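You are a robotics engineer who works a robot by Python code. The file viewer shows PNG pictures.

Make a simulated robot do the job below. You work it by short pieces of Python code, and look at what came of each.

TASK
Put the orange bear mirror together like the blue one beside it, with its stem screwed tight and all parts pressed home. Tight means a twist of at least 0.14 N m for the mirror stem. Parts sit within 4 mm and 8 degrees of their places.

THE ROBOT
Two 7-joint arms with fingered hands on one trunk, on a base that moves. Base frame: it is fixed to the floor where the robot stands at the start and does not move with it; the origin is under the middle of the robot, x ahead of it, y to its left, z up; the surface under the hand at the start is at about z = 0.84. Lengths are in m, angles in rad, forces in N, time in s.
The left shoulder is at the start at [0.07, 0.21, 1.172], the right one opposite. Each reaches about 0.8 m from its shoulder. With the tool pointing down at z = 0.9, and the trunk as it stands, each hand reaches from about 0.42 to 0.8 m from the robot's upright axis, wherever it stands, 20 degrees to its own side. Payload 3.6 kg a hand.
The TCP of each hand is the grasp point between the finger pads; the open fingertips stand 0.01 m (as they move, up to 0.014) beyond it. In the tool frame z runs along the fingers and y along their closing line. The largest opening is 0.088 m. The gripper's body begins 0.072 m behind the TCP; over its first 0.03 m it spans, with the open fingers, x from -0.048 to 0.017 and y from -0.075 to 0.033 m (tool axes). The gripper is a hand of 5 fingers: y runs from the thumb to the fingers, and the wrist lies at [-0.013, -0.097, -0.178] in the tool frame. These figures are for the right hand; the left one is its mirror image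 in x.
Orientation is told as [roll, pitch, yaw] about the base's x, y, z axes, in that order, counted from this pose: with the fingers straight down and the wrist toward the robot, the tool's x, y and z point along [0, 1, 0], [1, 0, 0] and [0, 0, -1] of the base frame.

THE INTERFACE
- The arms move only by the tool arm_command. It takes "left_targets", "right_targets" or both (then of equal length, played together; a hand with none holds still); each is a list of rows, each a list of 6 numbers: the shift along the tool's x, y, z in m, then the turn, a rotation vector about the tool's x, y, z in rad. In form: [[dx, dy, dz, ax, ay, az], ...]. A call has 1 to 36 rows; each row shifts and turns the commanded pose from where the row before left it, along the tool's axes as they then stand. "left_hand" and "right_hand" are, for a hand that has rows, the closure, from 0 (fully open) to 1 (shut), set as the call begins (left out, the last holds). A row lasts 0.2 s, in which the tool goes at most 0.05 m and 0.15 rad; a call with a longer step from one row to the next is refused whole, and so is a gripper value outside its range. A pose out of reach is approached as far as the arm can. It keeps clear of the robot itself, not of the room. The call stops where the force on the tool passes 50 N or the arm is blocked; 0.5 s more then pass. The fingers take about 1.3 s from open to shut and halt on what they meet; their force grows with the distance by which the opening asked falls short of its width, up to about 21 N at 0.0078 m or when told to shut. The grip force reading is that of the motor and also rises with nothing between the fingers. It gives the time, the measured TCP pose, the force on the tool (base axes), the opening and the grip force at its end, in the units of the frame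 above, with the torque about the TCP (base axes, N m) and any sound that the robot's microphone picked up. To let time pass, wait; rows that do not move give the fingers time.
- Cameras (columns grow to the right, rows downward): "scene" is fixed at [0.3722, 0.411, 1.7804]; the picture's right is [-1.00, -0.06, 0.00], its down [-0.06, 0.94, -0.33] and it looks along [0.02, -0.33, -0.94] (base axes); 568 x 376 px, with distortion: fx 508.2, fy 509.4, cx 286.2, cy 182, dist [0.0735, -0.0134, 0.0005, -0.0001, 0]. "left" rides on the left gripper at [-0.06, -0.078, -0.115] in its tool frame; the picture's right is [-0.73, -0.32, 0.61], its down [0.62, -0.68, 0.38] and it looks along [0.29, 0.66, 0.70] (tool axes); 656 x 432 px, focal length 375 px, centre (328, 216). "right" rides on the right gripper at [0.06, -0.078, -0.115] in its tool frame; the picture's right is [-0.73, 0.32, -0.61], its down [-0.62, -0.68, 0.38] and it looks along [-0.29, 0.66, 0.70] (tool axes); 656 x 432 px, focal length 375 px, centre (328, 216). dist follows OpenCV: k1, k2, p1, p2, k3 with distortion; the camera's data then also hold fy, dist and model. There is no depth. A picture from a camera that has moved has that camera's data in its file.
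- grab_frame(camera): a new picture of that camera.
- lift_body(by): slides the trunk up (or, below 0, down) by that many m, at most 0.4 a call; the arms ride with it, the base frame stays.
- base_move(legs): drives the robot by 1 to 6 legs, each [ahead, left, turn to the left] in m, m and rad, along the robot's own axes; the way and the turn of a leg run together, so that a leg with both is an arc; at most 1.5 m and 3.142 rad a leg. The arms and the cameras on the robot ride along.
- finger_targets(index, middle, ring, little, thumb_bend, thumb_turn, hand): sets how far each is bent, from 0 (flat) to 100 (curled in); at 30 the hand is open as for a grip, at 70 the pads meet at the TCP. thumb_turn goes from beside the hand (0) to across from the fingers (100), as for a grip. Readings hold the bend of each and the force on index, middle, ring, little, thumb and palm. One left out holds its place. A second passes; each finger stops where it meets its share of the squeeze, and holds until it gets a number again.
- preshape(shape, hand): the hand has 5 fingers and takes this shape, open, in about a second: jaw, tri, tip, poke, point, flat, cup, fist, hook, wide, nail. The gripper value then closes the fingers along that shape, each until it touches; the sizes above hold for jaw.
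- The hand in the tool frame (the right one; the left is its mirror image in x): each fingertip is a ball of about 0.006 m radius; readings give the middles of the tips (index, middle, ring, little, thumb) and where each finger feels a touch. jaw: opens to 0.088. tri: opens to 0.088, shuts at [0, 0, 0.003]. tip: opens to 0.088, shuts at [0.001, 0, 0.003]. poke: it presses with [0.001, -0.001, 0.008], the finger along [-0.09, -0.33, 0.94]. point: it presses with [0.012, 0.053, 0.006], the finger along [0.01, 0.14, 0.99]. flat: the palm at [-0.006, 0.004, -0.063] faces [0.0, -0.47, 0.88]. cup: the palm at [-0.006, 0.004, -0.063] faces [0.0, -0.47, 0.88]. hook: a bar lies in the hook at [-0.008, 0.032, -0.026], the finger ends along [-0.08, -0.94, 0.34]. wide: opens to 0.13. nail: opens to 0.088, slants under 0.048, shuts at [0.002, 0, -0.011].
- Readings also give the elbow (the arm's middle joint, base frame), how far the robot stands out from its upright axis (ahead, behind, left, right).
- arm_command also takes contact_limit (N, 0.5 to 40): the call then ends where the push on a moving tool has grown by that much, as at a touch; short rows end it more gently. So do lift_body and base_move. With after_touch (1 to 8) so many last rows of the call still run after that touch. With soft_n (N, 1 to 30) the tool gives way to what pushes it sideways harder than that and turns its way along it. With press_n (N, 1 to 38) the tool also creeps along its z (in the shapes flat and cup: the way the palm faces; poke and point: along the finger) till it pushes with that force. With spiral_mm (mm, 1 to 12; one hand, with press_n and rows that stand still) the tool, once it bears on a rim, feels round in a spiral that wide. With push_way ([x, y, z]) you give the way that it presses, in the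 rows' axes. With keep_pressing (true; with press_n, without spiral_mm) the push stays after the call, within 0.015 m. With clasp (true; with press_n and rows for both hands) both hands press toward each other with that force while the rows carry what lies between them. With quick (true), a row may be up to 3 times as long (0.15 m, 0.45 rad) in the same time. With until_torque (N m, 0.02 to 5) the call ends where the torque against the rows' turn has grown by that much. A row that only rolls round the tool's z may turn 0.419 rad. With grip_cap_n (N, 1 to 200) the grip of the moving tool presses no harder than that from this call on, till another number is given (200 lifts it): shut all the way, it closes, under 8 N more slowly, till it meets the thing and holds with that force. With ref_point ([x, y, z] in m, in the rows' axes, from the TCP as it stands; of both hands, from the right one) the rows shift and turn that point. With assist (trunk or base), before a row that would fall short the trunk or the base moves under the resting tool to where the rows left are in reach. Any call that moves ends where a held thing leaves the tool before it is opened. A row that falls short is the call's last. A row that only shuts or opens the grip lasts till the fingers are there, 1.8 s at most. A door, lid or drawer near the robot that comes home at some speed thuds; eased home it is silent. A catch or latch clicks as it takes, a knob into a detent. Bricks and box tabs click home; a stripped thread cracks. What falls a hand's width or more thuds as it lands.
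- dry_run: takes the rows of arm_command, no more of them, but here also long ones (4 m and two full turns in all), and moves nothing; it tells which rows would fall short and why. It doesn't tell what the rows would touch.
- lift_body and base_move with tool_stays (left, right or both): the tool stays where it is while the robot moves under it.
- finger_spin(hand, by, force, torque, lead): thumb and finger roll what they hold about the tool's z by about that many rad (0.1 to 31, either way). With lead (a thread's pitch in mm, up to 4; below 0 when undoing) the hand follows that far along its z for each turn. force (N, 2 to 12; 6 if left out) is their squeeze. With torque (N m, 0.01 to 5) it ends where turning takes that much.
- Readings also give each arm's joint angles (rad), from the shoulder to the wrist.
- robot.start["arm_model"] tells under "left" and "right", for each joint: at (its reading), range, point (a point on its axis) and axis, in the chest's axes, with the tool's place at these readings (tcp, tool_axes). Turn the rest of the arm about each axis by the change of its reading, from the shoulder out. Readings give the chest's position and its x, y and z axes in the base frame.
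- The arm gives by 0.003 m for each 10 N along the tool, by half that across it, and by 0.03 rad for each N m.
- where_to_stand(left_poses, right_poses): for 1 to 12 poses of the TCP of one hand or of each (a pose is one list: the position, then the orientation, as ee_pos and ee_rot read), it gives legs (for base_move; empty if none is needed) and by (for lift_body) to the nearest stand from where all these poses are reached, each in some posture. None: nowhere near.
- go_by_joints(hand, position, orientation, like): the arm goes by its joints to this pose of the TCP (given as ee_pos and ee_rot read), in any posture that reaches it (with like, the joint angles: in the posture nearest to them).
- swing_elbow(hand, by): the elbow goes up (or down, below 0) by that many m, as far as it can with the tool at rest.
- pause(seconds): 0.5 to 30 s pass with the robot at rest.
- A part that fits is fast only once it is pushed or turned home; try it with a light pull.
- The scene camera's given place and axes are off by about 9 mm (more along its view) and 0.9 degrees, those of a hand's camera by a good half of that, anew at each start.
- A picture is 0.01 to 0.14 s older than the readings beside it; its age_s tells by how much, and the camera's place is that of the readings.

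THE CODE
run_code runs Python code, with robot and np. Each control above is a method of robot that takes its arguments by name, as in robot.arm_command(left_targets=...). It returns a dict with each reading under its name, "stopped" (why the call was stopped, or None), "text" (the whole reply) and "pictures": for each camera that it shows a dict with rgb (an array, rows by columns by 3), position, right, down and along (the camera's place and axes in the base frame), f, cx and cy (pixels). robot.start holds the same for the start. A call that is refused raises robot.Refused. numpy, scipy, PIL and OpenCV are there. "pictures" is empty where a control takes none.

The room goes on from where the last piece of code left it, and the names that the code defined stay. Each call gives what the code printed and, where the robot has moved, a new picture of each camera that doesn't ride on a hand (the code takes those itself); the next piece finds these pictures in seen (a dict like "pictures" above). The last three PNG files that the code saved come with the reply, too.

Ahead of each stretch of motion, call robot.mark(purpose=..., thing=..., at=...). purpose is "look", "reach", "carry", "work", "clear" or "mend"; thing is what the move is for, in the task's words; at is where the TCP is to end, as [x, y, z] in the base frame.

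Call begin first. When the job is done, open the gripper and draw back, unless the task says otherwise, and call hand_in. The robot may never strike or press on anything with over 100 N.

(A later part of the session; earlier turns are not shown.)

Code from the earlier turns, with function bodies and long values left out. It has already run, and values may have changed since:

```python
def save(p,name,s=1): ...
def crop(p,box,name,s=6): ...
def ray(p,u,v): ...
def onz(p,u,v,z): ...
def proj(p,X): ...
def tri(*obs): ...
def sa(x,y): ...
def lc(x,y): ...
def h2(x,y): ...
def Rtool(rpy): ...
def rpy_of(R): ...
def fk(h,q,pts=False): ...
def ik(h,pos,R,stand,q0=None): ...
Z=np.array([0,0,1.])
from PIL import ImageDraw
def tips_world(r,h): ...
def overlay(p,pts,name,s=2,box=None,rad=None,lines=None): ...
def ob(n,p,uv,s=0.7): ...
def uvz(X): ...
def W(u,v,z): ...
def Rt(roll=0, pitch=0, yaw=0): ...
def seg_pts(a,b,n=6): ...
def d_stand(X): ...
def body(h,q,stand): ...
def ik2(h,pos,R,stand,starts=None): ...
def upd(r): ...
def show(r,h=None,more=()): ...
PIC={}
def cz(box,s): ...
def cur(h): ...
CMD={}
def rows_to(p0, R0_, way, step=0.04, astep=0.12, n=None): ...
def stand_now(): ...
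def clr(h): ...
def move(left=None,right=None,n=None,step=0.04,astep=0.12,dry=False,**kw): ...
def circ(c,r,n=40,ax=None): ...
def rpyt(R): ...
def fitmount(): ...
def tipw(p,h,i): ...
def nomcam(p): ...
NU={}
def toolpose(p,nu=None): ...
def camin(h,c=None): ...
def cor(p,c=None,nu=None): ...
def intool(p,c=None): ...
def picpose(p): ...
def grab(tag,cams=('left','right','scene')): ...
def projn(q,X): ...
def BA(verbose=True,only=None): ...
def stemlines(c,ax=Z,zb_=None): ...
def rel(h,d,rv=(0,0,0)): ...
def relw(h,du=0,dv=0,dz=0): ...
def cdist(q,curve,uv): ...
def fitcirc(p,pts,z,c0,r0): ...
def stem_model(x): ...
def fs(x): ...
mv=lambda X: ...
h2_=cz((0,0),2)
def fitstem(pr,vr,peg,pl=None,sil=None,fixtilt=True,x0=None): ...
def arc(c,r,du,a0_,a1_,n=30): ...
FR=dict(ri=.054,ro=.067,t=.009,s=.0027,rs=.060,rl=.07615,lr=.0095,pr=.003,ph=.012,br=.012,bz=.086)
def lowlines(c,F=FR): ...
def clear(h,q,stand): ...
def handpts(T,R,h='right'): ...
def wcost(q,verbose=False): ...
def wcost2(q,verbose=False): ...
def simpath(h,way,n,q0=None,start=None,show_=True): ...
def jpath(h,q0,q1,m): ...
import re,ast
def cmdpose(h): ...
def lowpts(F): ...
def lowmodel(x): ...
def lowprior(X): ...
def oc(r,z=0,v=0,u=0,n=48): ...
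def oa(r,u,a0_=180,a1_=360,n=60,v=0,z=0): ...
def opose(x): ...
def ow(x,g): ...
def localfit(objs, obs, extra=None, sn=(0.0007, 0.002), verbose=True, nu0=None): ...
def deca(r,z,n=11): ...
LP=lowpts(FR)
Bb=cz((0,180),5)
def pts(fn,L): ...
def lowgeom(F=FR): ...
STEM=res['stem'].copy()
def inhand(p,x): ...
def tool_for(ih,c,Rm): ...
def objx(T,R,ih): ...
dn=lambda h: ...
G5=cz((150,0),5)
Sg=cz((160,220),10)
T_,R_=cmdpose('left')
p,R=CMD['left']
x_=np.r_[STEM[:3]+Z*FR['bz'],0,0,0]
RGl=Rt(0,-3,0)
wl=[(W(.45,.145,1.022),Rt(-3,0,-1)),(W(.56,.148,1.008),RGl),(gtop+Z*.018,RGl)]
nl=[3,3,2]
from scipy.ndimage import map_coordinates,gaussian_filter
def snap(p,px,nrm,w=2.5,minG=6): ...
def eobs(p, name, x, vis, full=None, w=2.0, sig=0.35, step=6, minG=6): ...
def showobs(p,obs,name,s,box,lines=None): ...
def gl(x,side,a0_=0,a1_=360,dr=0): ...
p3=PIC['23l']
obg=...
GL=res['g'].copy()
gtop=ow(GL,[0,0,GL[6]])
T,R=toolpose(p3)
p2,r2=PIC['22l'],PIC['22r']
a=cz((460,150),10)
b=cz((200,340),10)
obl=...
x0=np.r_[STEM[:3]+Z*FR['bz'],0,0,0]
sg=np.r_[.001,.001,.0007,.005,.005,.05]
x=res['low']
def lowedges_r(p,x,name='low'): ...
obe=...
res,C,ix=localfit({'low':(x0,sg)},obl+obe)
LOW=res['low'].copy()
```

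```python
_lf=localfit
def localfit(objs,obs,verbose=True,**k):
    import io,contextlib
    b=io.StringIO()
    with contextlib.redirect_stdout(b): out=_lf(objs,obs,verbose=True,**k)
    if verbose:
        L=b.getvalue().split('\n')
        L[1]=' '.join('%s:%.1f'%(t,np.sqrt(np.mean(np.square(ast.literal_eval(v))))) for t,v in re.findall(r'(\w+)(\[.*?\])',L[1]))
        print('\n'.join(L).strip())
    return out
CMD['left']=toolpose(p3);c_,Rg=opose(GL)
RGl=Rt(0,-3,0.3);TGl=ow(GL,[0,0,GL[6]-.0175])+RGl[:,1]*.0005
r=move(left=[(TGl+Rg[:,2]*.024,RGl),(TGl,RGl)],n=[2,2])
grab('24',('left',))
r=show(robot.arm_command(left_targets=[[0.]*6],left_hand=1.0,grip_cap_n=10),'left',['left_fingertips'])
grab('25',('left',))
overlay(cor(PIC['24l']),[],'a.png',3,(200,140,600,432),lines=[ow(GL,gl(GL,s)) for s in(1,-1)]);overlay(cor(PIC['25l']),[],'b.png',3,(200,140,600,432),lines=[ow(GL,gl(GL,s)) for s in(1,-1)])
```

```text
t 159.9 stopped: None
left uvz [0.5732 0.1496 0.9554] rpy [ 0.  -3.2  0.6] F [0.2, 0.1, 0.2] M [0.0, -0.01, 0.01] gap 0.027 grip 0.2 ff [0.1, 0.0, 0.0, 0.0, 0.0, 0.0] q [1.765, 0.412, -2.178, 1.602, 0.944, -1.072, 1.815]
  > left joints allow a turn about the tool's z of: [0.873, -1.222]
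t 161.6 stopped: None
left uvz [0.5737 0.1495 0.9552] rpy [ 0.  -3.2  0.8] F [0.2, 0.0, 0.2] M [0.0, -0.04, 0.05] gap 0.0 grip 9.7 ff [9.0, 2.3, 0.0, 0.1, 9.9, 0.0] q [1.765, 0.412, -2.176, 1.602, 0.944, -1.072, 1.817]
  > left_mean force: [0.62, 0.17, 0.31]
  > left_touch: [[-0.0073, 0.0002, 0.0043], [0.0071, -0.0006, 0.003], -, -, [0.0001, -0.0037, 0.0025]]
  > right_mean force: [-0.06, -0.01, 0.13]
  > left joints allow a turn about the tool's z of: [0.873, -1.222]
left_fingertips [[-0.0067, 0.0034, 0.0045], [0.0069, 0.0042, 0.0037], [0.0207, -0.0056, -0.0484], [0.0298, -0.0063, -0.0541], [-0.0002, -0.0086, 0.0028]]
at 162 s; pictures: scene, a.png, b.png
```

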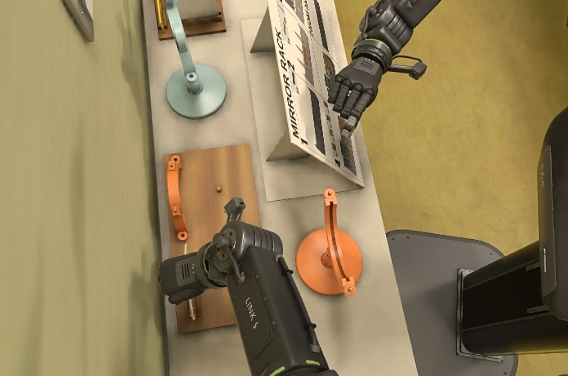

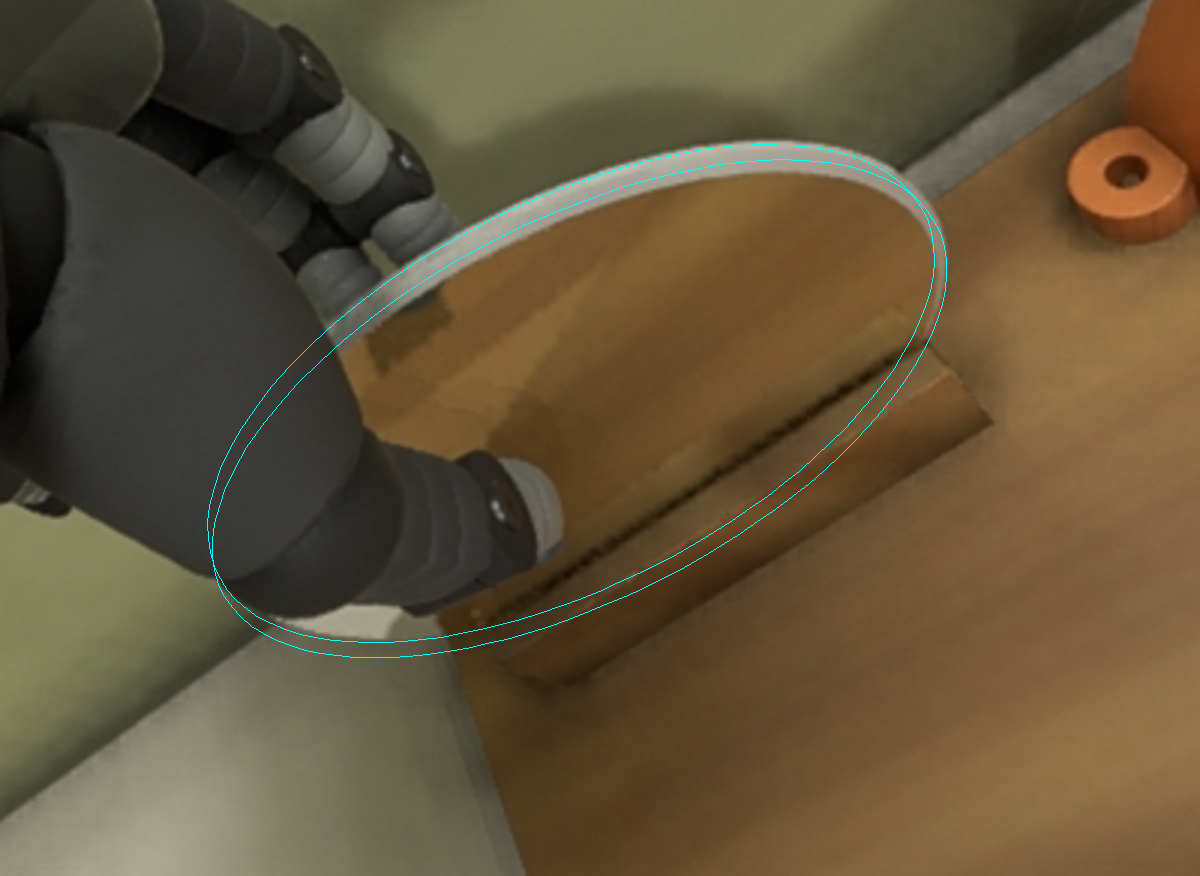

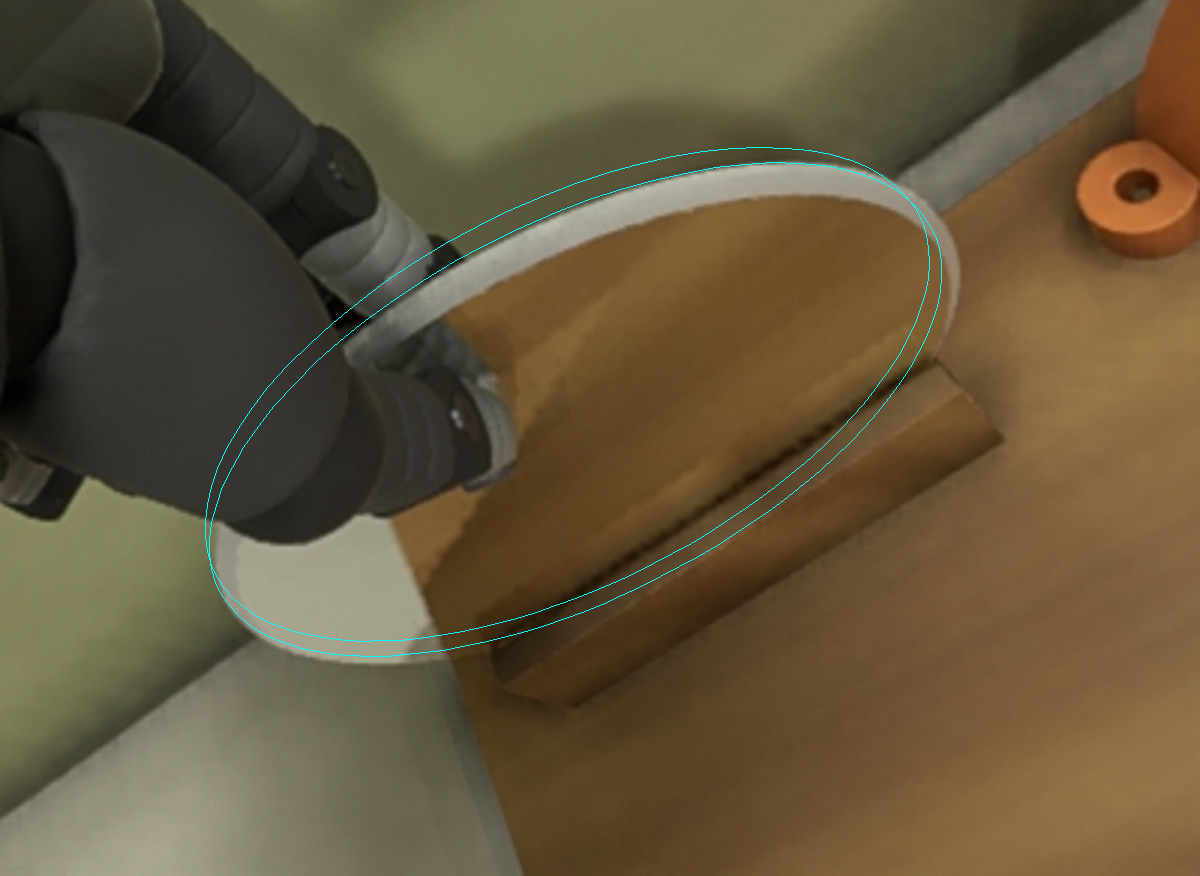

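```python
cL,RLw=opose(LOW)
robot.mark(purpose='carry',thing='mirror glass',at=[float(v) for v in cL+Z*.0455])
CMD['left']=toolpose(PIC['24l']);p,R=CMD['left']
RHg=Rt(0,.3,.5)
wl=[(W(.55,.147,1.03),Rt(0,-1,.5)),(W(.45,.143,1.095),RHg),(cL+W(.03,0,.092),RHg),(cL+W(.002,0,.080),RHg)];nl=[2,4,3,2]
p1=p-R[:,2]*.034
o=simpath('left',wl,nl,start=(p1,R))
print(robot.dry_run(left_targets=rows_to(p,R,[(p1,R)]+wl,n=[3]+nl))['text'].split('\n')[0])
```

```text
[0.562 0.148 1.01 ] e0.0 [0.148 0.13  0.09 ] 0.09 [ 1.9  0.4 -2.1  1.7  1.1 -1.1  1.7]
[0.55  0.147 1.03 ] e0.0 [0.156 0.138 0.094] 0.094 [ 1.9  0.5 -2.1  1.7  1.1 -1.2  1.7]
[0.525 0.146 1.046] e0.0 [0.159 0.14  0.093] 0.093 [ 2.   0.5 -2.1  1.8  1.2 -1.2  1.8]
[0.5   0.145 1.062] e0.0 [0.166 0.14  0.095] 0.095 [ 2.   0.5 -2.1  1.9  1.2 -1.2  1.8]
[0.475 0.144 1.079] e0.0 [0.177 0.144 0.102] 0.102 [ 2.1  0.5 -2.1  2.   1.2 -1.3  1.9]
[0.45  0.143 1.095] e0.0 [0.191 0.152 0.116] 0.116 [ 2.2  0.4 -2.1  2.   1.3 -1.3  1.9]
[0.42  0.142 1.097] e0.0 [0.199 0.155 0.123] 0.119 [ 2.2  0.4 -2.1  2.1  1.4 -1.3  2. ]
[0.39  0.141 1.1  ] e0.0 [0.209 0.163 0.137] 0.118 [ 2.3  0.4 -2.1  2.2  1.4 -1.3  2.1]
[0.36  0.14  1.102] e0.0 [0.223 0.175 0.154] 0.119 [ 2.3  0.3 -2.1  2.3  1.4 -1.3  2.2]
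[0.346 0.14  1.096] e0.0 [0.226 0.177 0.159] 0.119 [ 2.4  0.3 -2.1  2.3  1.5 -1.3  2.2]
[0.332 0.14  1.09 ] e0.0 [0.23  0.181 0.165] 0.12 [ 2.4  0.2 -2.1  2.3  1.5 -1.2  2.3]
every row is in reach
at 162 s; pictures: scene
```

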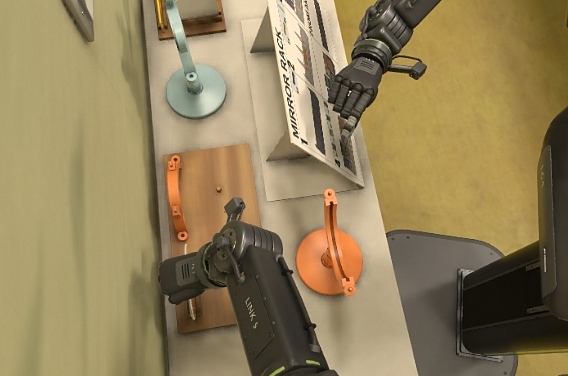

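```python
r=move(left=[(p1,R)],n=[4],contact_limit=5)
if not r['stopped']:
    r=move(left=wl,n=nl)
grab('26');save(PIC['26l'],'left.png',2);crop(PIC['26r'],(0,120,320,432),'b.png',4)
```

```text
t 163.5 stopped: None
left uvz [0.5751 0.1484 0.9877] rpy [ 0.  -3.2  0.8] F [0.5, 0.0, -0.9] M [-0.01, -0.01, 0.0] gap 0.0 grip 9.5 ff [6.1, 3.9, 0.0, 0.1, 10.1, 0.1] q [1.834, 0.428, -2.162, 1.632, 1.011, -1.096, 1.772]
  > left_touch: [[-0.0069, -0.0008, 0.0035], [0.0087, 0.0019, 0.0033], -, -, [0.0003, -0.0037, 0.0029]]
  > left joints allow a turn about the tool's z of: [0.873, -1.222]
t 166.3 stopped: None
left uvz [0.3335 0.1359 1.0909] rpy [0.  0.  0.6] F [0.6, -0.2, -0.9] M [-0.04, -0.03, -0.01] gap 0.0 grip 9.9 ff [6.3, 4.4, 0.0, 0.1, 10.7, 0.0] q [2.424, 0.204, -2.131, 2.323, 1.482, -1.206, 2.318]
  > left_touch: [[-0.0069, -0.0011, 0.0035], [0.0082, 0.0033, 0.0035], -, -, [0.0002, -0.0027, 0.0013]]
  > left joints allow a turn about the tool's z of: [1.222, -1.571]
at 166 s; pictures: scene, left.png, b.png
```

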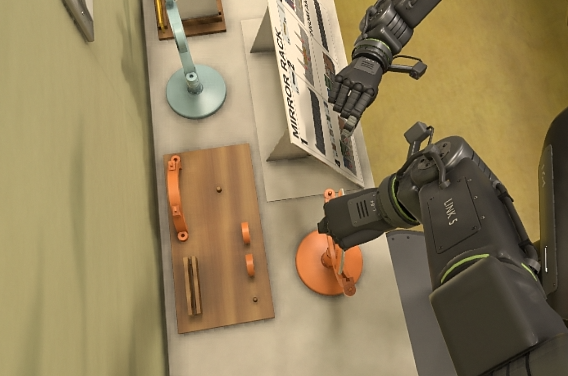

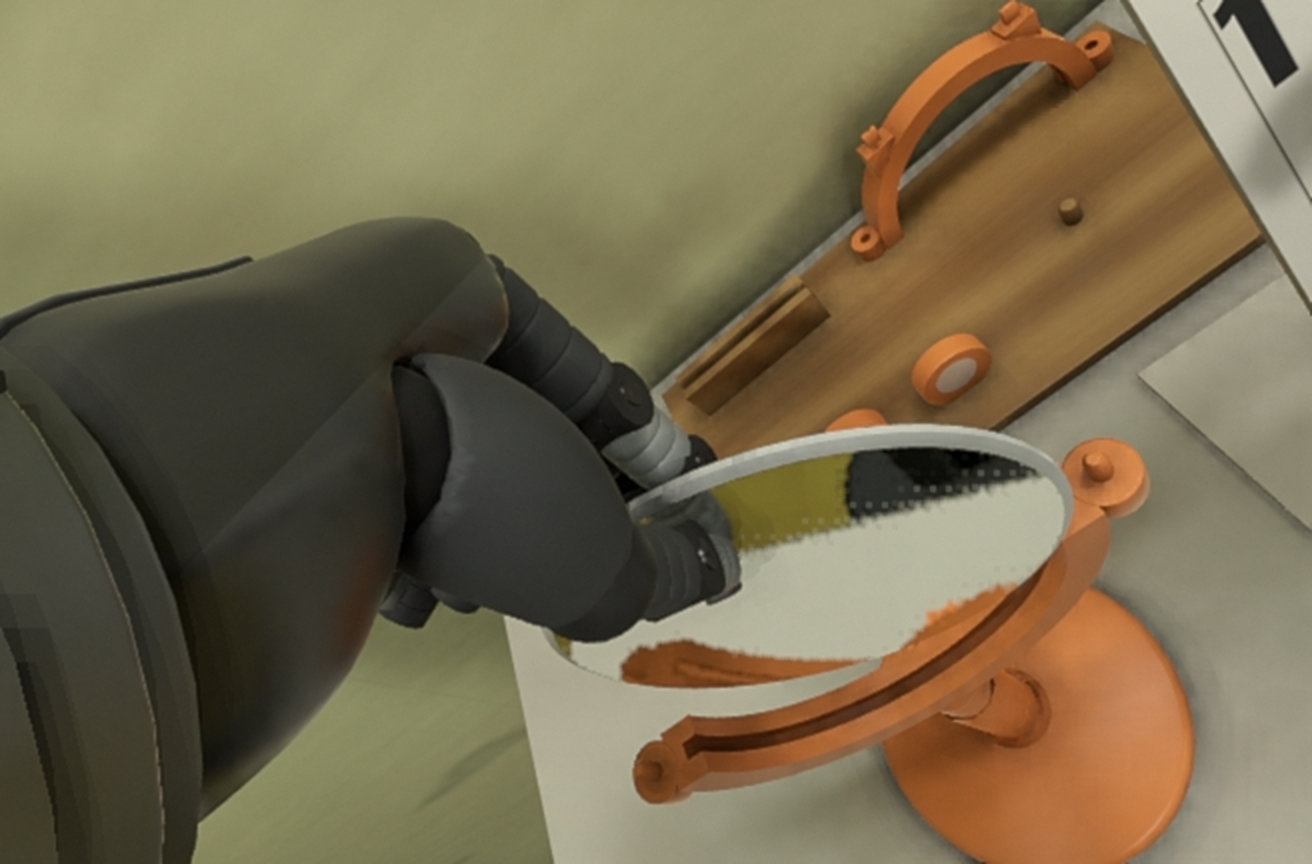

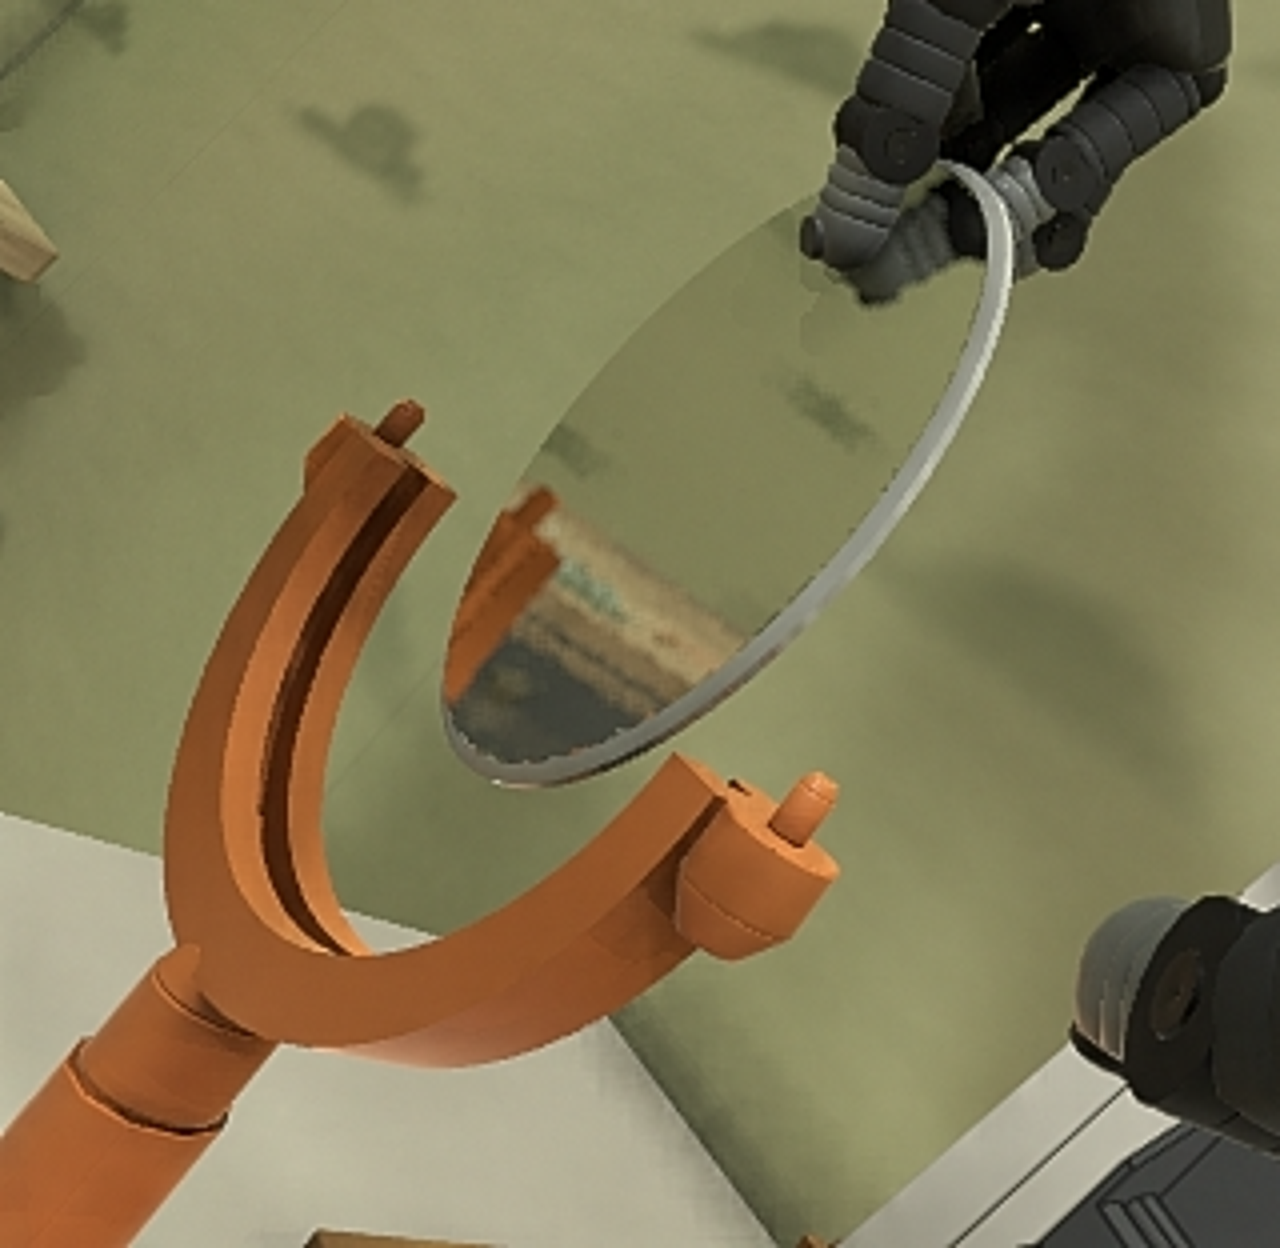

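```python
B4=cz((0,120),4);pl,pr=PIC['26l'],PIC['26r']
def gm(x,a0_=0,a1_=360): return oa(x[6]-x[8],-x[7]/2-x[9],a0_,a1_,90)
def lowedges_l(p,x,name='low',spec=None):
    F=FR
    spec=spec or [(F['ri'],F['t'],320,357),(F['ri'],F['s'],215,357),(F['ri'],-F['s'],215,357),(F['ro'],-F['t'],190,240),(F['ro'],-F['t'],295,345)]
    return sum([eobs(p,name,x,oa(r,u,a0_,a1_),oa(r,u),w=3) for r,u,a0_,a1_ in spec],[])
og=[(pl,'g',lambda x:gl(x,1),pts(h2_,[(640,494),(720,460),(820,433),(915,423),(1000,432)]),.8),(pl,'g',lambda x:gl(x,-1),pts(h2_,[(1073,500),(1060,545),(620,685),(700,692),(780,686),(555,648)]),.8),
    (pl,'g',gm,pts(h2_,[(720,484),(800,461),(910,447),(1000,457),(1055,480)]),.8),
    (pr,'g',lambda x:gl(x,1),pts(B4,[(1000,200),(1012,280),(985,380),(930,475),(850,580),(760,668),(660,742),(560,783)]),.8),
    (pr,'g',gm,pts(B4,[(988,260),(965,355),(900,470),(820,565),(720,668),(620,733),(530,764),(760,226),(660,305),(570,410),(490,535)]),.8)]
ol=[(pl,'low',LP['lowR'],h2_(1096,459),1),(pl,'low',LP['lowL'],h2_(642,770),1),(pl,'low',LP['fLif'],h2_(688,717),1),(pl,'low',LP['fRon'],h2_(1107,514),1)]
NU['26r']=NU['22r']
objs={'g':(np.r_[cL+Z*.035,0,0,-.2,.063,.004,.001,.0003],np.r_[[.02]*3,1e-4,.2,.4,.0005,.001,.001,.0004]),'low':(LOW,np.r_[[.0002]*3,[.001]*3])}
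res,C,ix=localfit(objs,og+ol+lowedges_r(pr,LOW),sn=(.001,.002))
def gedges(pl,pr,x,w=2):
    o=[]
    for p,spec in((pl,[('b',95,178),('f',192,205),('f',300,350),('m',108,175)]),(pr,[('b',100,255),('m',105,250),('m',-20,50)])):
        for k,a0_,a1_ in spec:
            fn={'b':lambda x,a=0,b=360:gl(x,1,a,b),'f':lambda x,a=0,b=360:gl(x,-1,a,b),'m':gm}[k]
            o+=eobs(p,'g',x,fn(x,a0_,a1_),fn,w=w,sig=.4)
    return o
for it in range(2):
    oe=gedges(pl,pr,res['g'])+lowedges_l(pl,res['low'])+lowedges_r(pr,res['low'])
    objs['g']=(np.r_[res['g'][:6],objs['g'][0][6:]],objs['g'][1])
    res,C,ix=localfit(objs,oe+ol,sn=(.001,.002),verbose=it==1,nu0={'26r':NU['22r']})
G_=res['g'];ln=[ow(G_,gl(G_,s)) for s in(1,-1)]+[ow(res['low'],g) for g in lowgeom()]
showobs(pl,oe,'a.png',4,(260,200,600,432),ln);showobs(pr,oe,'b.png',4,(0,120,320,432),ln)
```

```text
cost 16.7
26l:0.5 26l:0.9 26l:0.7 26r:0.4 26r:0.5 26l:0.1 26l:1.2 26l:0.8 26l:0.3 26r:0.1 26r:0.1 26r:0.1 26r:0.2 26r:0.2 26r:0.1
g [0.332  0.1345 1.048 ] [ -0.     1.64 -11.58] [0.0624 0.0037 0.0015 0.0003] sd [0.31 0.47 0.46] [0.01 0.26 0.23]
low [0.33   0.1398 1.0103] [-0.02 -0.1   0.53] [] sd [0.19 0.2  0.2 ] [0.06 0.06 0.05]
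nu {'26l': [0.5, 1.5, 1.5, 0.0, -0.0, -0.0], '26r': [0.9, -1.0, -2.2, -0.2, -0.1, -0.2]}
cost 21.1
26l:0.3 26l:0.2 26l:0.2 26l:0.2 26r:0.2 26r:0.3 26r:0.1 26l:0.0 26l:0.6 26l:0.1 26l:0.2 26l:0.1 26r:0.2 26r:0.1 26r:0.1 26r:0.2 26r:0.5 26r:0.1 26l:0.6 26l:1.2 26l:1.0 26l:0.7
g [0.3321 0.1345 1.048 ] [ -0.     1.38 -11.44] [0.0629 0.0026 0.0024 0.0007] sd [0.25 0.38 0.38] [0.01 0.21 0.15]
low [0.33   0.1398 1.0103] [-0.02 -0.1   0.52] [] sd [0.19 0.2  0.2 ] [0.06 0.05 0.05]
nu {'26l': [0.2, 1.3, 1.7, 0.0, -0.0, 0.0], '26r': [0.8, -1.0, -2.2, -0.2, -0.1, -0.2]}
at 166 s; pictures: a.png, b.png
```

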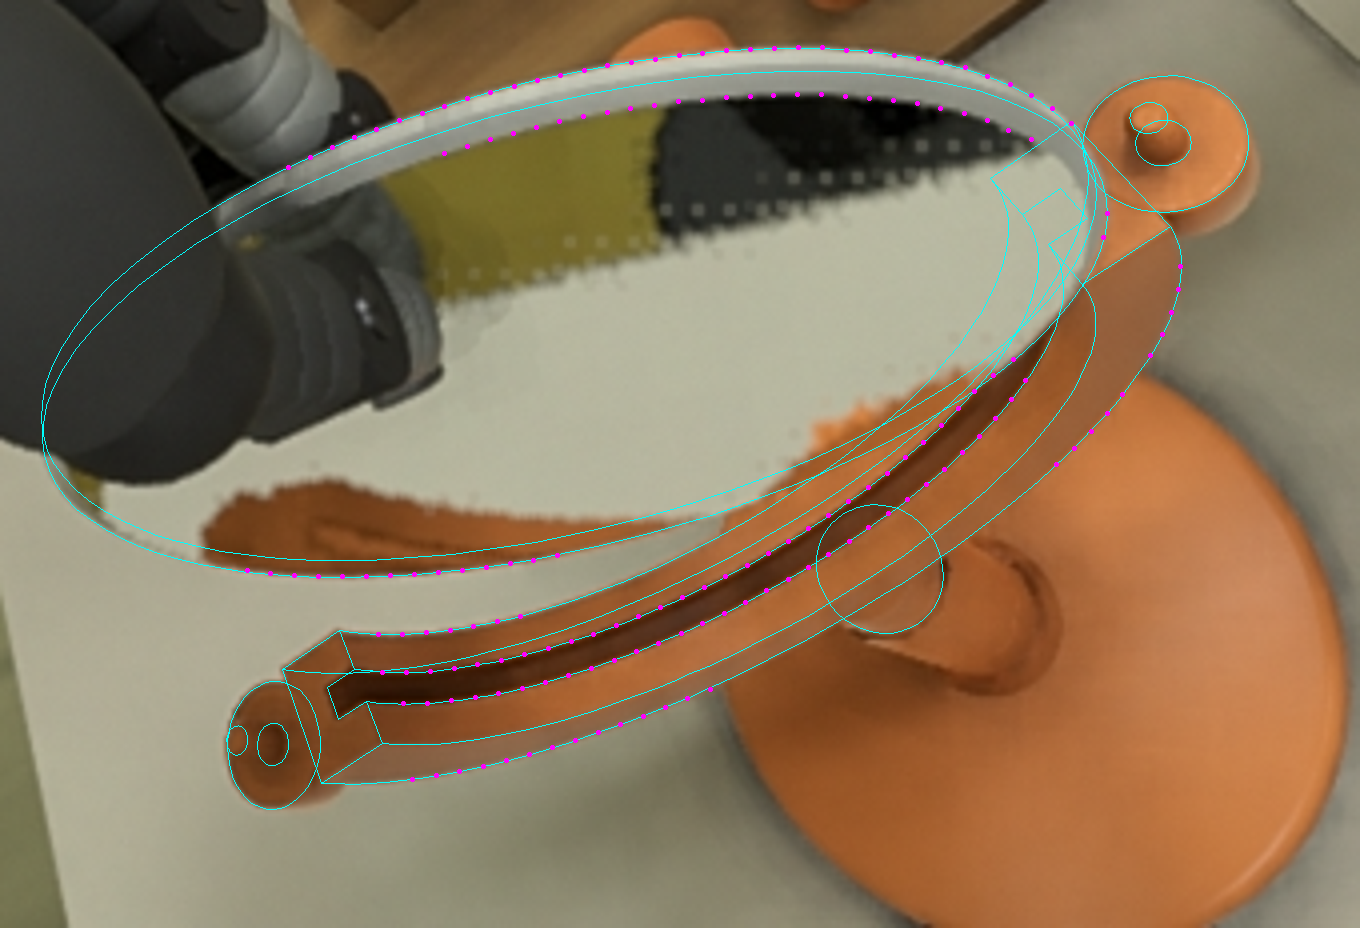

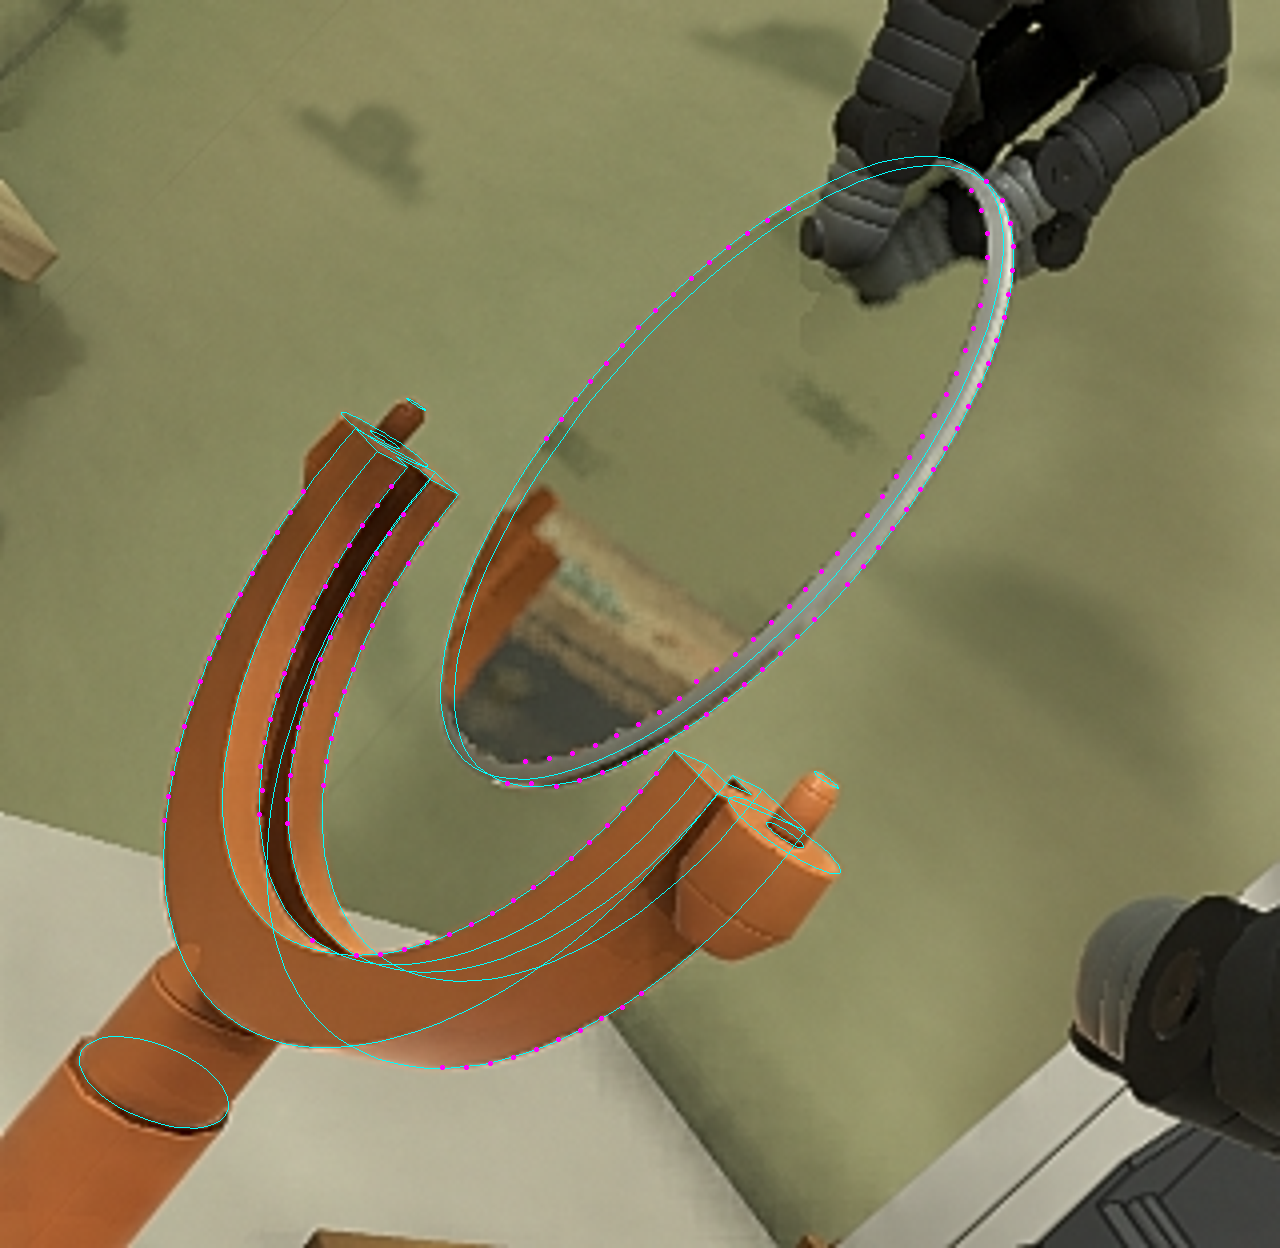

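```python
GS=G_[6:].copy();IHg=inhand(pl,G_);CMD['left']=toolpose(pl)
cL,RLw=opose(res['low'])
tg=tool_for(IHg,cL+Z*.029,RLw);print(uvz(tg[0]),rpyt(tg[1]))
r=move(left=[(CMD['left'][0]+(tg[0]-CMD['left'][0])*[1,1,.3],tg[1]),tg],n=[3,1])
def measure_glass(tag,x0=None,spec_l=None):
    grab(tag,('left','right'));pl,pr=PIC[tag+'l'],PIC[tag+'r'];NU[pr['tag']]=NU['26r']
    xg=np.r_[objx(*toolpose(pl),IHg),GS];xl=LOW.copy()
    # coarse: lock the left picture on the frame, then the glass on the right picture
    res={'g':xg,'low':xl}
    for it,w in enumerate((5,3,2,1.5)):
        oe=gedges(pl,pr,res['g'],w)+lowedges_r(pr,res['low'])+sum([eobs(pl,'low',res['low'],oa(r_,u,a0_,a1_),oa(r_,u),w=w) for r_,u,a0_,a1_ in (spec_l or [(FR['ro'],-FR['t'],185,240),(FR['ro'],-FR['t'],295,350),(FR['ri'],-FR['s'],225,350)])],[])
        oe+=sum([eobs(pl,'low',res['low'],oc(FR['lr'],0,sg*FR['rl'])[a:b],oc(FR['lr'],0,sg*FR['rl']),w=w,step=3) for sg,a,b in((-1,30,49),(-1,0,4),(1,2,22))],[])
        res,C,ix=localfit({'g':(np.r_[res['g'][:6],GS],np.r_[[.01]*3,1e-3,.1,.1,[.00005]*4]),'low':(LOW,np.r_[[.0002]*3,[.001]*3])},oe,sn=(.001,.002),verbose=it==3,nu0={pr['tag']:NU['26r']})
    G_=res['g'];ln=[ow(G_,gl(G_,s)) for s in(1,-1)]+[ow(res['low'],g) for g in lowgeom()]
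    showobs(pl,oe,'a.png',4,(260,180,600,432),ln);showobs(pr,oe,'b.png',4,(0,120,320,432),ln)
    c,Rm=opose(res['low']);h=(G_[:3]-c)[2]
    for sg in(1,-1): print('edge',sg,(Rm.T@(ow(G_,[0,sg*.058,-.0243])-c)*1000).round(2))
    print('centre',(Rm.T@(G_[:3]-c)*1000).round(2))
    return res,pl
res,pl=measure_glass('27')
```

```text
[0.3309 0.142  1.0833] [-0.29 -1.36 12.56]
t 167.6 stopped: None
left uvz [0.3287 0.1444 1.0837] rpy [-0.5 -1.1 12.5] F [-0.3, -0.1, -1.2] M [-0.02, 0.0, 0.01] gap 0.0 grip 10.4 ff [7.1, 4.1, 0.0, 0.0, 11.3, 0.1] q [2.424, 0.127, -2.136, 2.306, 1.571, -1.272, 2.512]
  > left_touch: [[-0.0069, -0.0012, 0.004], [0.0077, 0.0018, 0.0026], -, -, [-0.0003, -0.0028, 0.0016]]
  > left joints allow a turn about the tool's z of: [1.571, -1.396]
cost 37.4
27l:0.5 27l:0.8 27l:0.9 27l:0.5 27r:0.4 27r:0.4 27r:0.4 27r:0.1 27r:0.4 27r:0.6 27r:0.1 27r:0.6 27r:0.1 27l:0.1 27l:0.1 27l:0.1 27l:0.1 27l:0.2 27l:0.3
g [0.3304 0.1427 1.0397] [-0.32 -1.28  1.29] [0.0629 0.0026 0.0025 0.0007] sd [0.23 0.27 0.33] [0.06 0.16 0.1 ]
low [0.3301 0.1399 1.0103] [-0.02 -0.1   0.52] [] sd [0.19 0.19 0.19] [0.06 0.06 0.05]
nu {'27l': [0.0, 0.4, -0.1, 0.0, 0.0, -0.0], '27r': [0.9, -0.6, -2.4, -0.2, -0.2, -0.2]}
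edge 1 [ 0.11 60.73  4.76]
edge -1 [  1.65 -55.26   5.39]
centre [ 0.38  2.86 29.37]
at 168 s; pictures: scene, a.png, b.png
```

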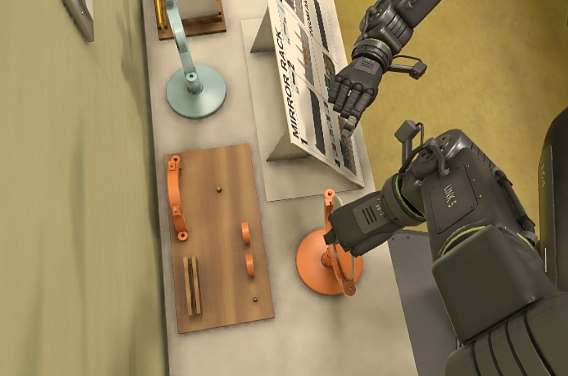

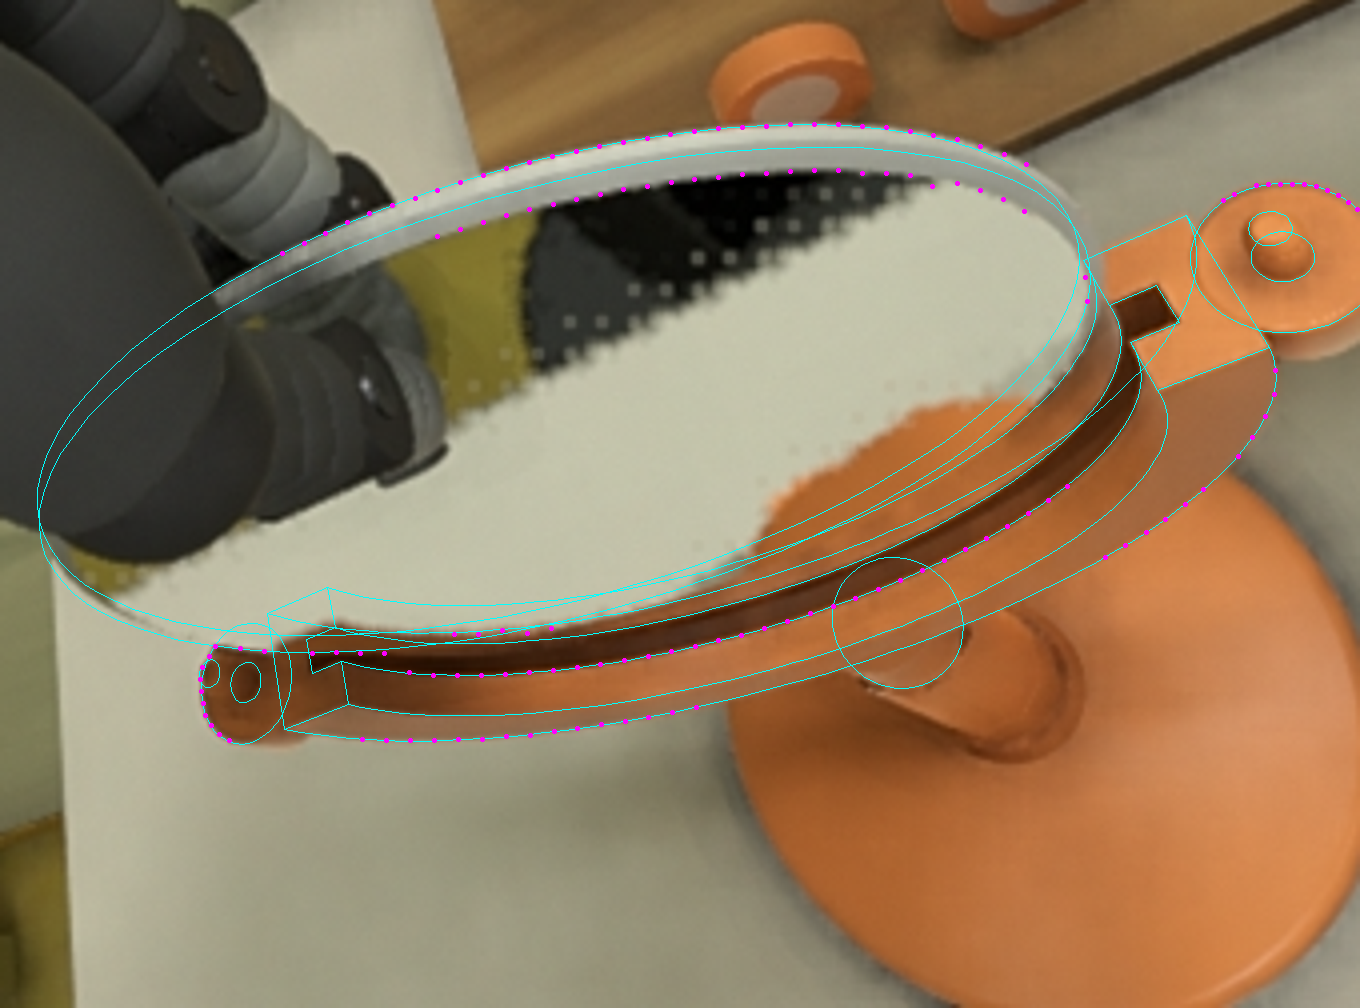

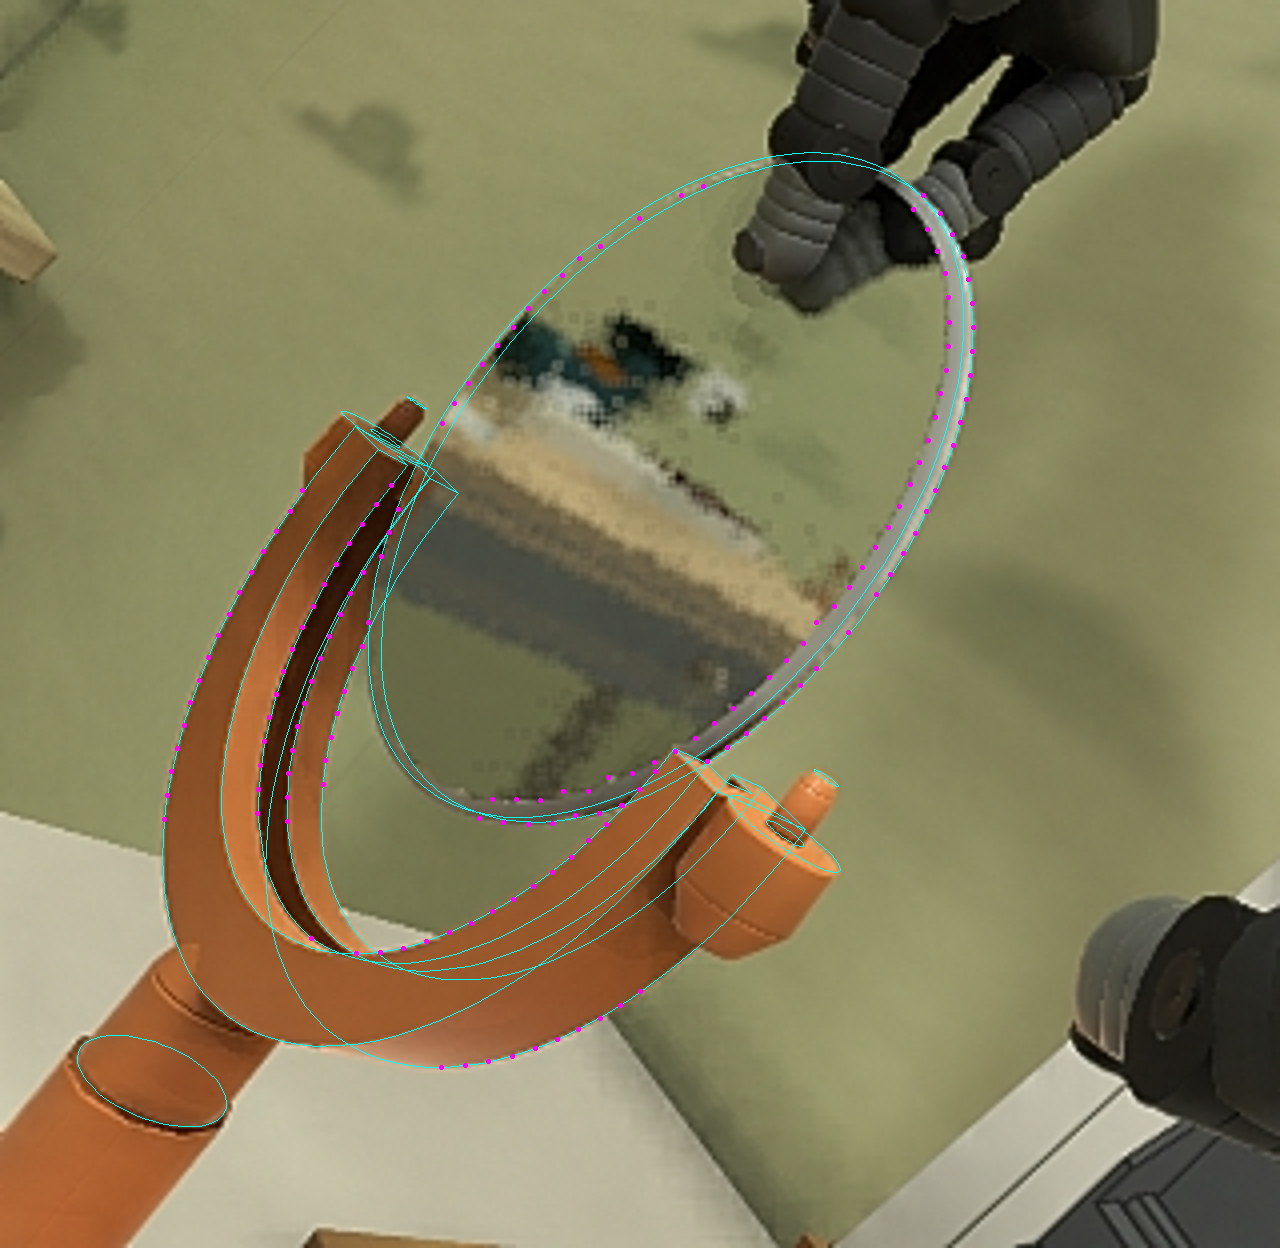

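```python
GSPEC={'l':[('b',95,170),('f',197,215),('m',108,160),('f',328,352)],'r':[('b',105,205),('m',110,205),('b',235,255),('m',235,255),('f',-45,-15)]}
def gedges(pl,pr,x,w=2):
    o=[]
    for p,spec in((pl,GSPEC['l']),(pr,GSPEC['r'])):
        for k,a0_,a1_ in spec:
            fn={'b':lambda x,a=0,b=360:gl(x,1,a,b),'f':lambda x,a=0,b=360:gl(x,-1,a,b),'m':gm}[k]
            o+=eobs(p,'g',x,fn(x,a0_,a1_),fn,w=w,sig=.4,step=4)
    return o
RSPEC=[('ro',-1,295,350),('ri',-.292,290,357),('ri',-1,190,250),('ro',1,205,240)]
def lowedges_r(p,x,name='low'):
    return sum([eobs(p,name,x,oa(FR[r],u*FR['t'],a0_,a1_),oa(FR[r],u*FR['t'])) for r,u,a0_,a1_ in RSPEC],[])
def fit_glass(tag,res=None,ws=(5,3,2,1.5),shape=.00005):
    pl,pr=PIC[tag+'l'],PIC[tag+'r'];NU.setdefault(pr['tag'],NU['26r'])
    if res is None: res={'g':np.r_[objx(*toolpose(pl),IHg),GS],'low':LOW.copy()}
    for it,w in enumerate(ws):
        oe=gedges(pl,pr,res['g'],w)+lowedges_r(pr,res['low'])+sum([eobs(pl,'low',res['low'],oa(r_,u,a0_,a1_),oa(r_,u),w=w) for r_,u,a0_,a1_ in [(FR['ro'],-FR['t'],185,240),(FR['ro'],-FR['t'],295,350),(FR['ri'],-FR['s'],205,335)]],[])
        oe+=sum([eobs(pl,'low',res['low'],oc(FR['lr'],0,sg*FR['rl'])[a:b],oc(FR['lr'],0,sg*FR['rl']),w=w,step=3) for sg,a,b in((-1,30,49),(-1,0,4),(1,12,22))],[])
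        res,C,ix=localfit({'g':(np.r_[res['g'][:6],GS],np.r_[[.01]*3,1e-4,.1,.1,[shape]*4]),'low':(LOW,np.r_[[.0002]*3,[.001]*3])},oe,sn=(.001,.002),verbose=it==len(ws)-1,nu0={pr['tag']:NU['26r']})
    G_=res['g'];ln=[ow(G_,gl(G_,s)) for s in(1,-1)]+[ow(res['low'],g) for g in lowgeom()]
    showobs(pl,oe,'a.png',4,(260,180,600,432),ln);showobs(pr,oe,'b.png',4,(0,120,320,432),ln)
    c,Rm=opose(res['low'])
    for sg in(1,-1): print('edge',sg,(Rm.T@(ow(G_,[0,sg*.058,-.0243])-c)*1000).round(2))
    print('centre',(Rm.T@(G_[:3]-c)*1000).round(2))
    return res
res=fit_glass('27',res,(2,1.5))
res_b=fit_glass('27',res,(1.5,),.0005)
```

```text
cost 24.6
27l:0.4 27l:0.4 27l:0.4 27l:0.3 27r:0.4 27r:0.4 27r:0.4 27r:0.5 27r:0.4 27r:0.1 27r:0.1 27r:0.4 27r:0.1 27l:0.1 27l:0.1 27l:0.1 27l:0.1 27l:0.2 27l:0.2
g [0.3304 0.1426 1.0394] [-0.32 -1.17  1.21] [0.0629 0.0026 0.0025 0.0007] sd [0.23 0.27 0.28] [0.01 0.18 0.11]
low [0.33   0.1398 1.0103] [-0.02 -0.1   0.51] [] sd [0.19 0.2  0.19] [0.06 0.05 0.05]
nu {'27l': [0.0, 0.3, 0.0, 0.0, 0.0, -0.1], '27r': [1.3, -0.3, -2.5, -0.2, -0.2, -0.1]}
edge 1 [ 0.18 60.65  4.5 ]
edge -1 [  1.59 -55.34   5.12]
centre [ 0.43  2.78 29.11]
cost 22.2
27l:0.3 27l:0.4 27l:0.4 27l:0.3 27r:0.3 27r:0.4 27r:0.3 27r:0.5 27r:0.5 27r:0.1 27r:0.1 27r:0.5 27r:0.1 27l:0.1 27l:0.1 27l:0.1 27l:0.1 27l:0.2 27l:0.2
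g [0.3303 0.1427 1.0396] [-0.32 -1.15  1.28] [0.0632 0.0021 0.0026 0.0012] sd [0.24 0.34 0.34] [0.01 0.28 0.14]
low [0.3301 0.1399 1.0103] [-0.02 -0.1   0.52] [] sd [0.19 0.19 0.19] [0.06 0.05 0.05]
nu {'27l': [0.0, 0.3, 0.0, 0.1, 0.0, -0.1], '27r': [1.0, -0.6, -2.3, -0.2, -0.2, -0.1]}
edge 1 [5.00e-02 6.07e+01 4.70e+00]
edge -1 [  1.59 -55.29   5.32]
centre [ 0.37  2.83 29.3 ]
at 168 s; pictures: a.png, b.png
```

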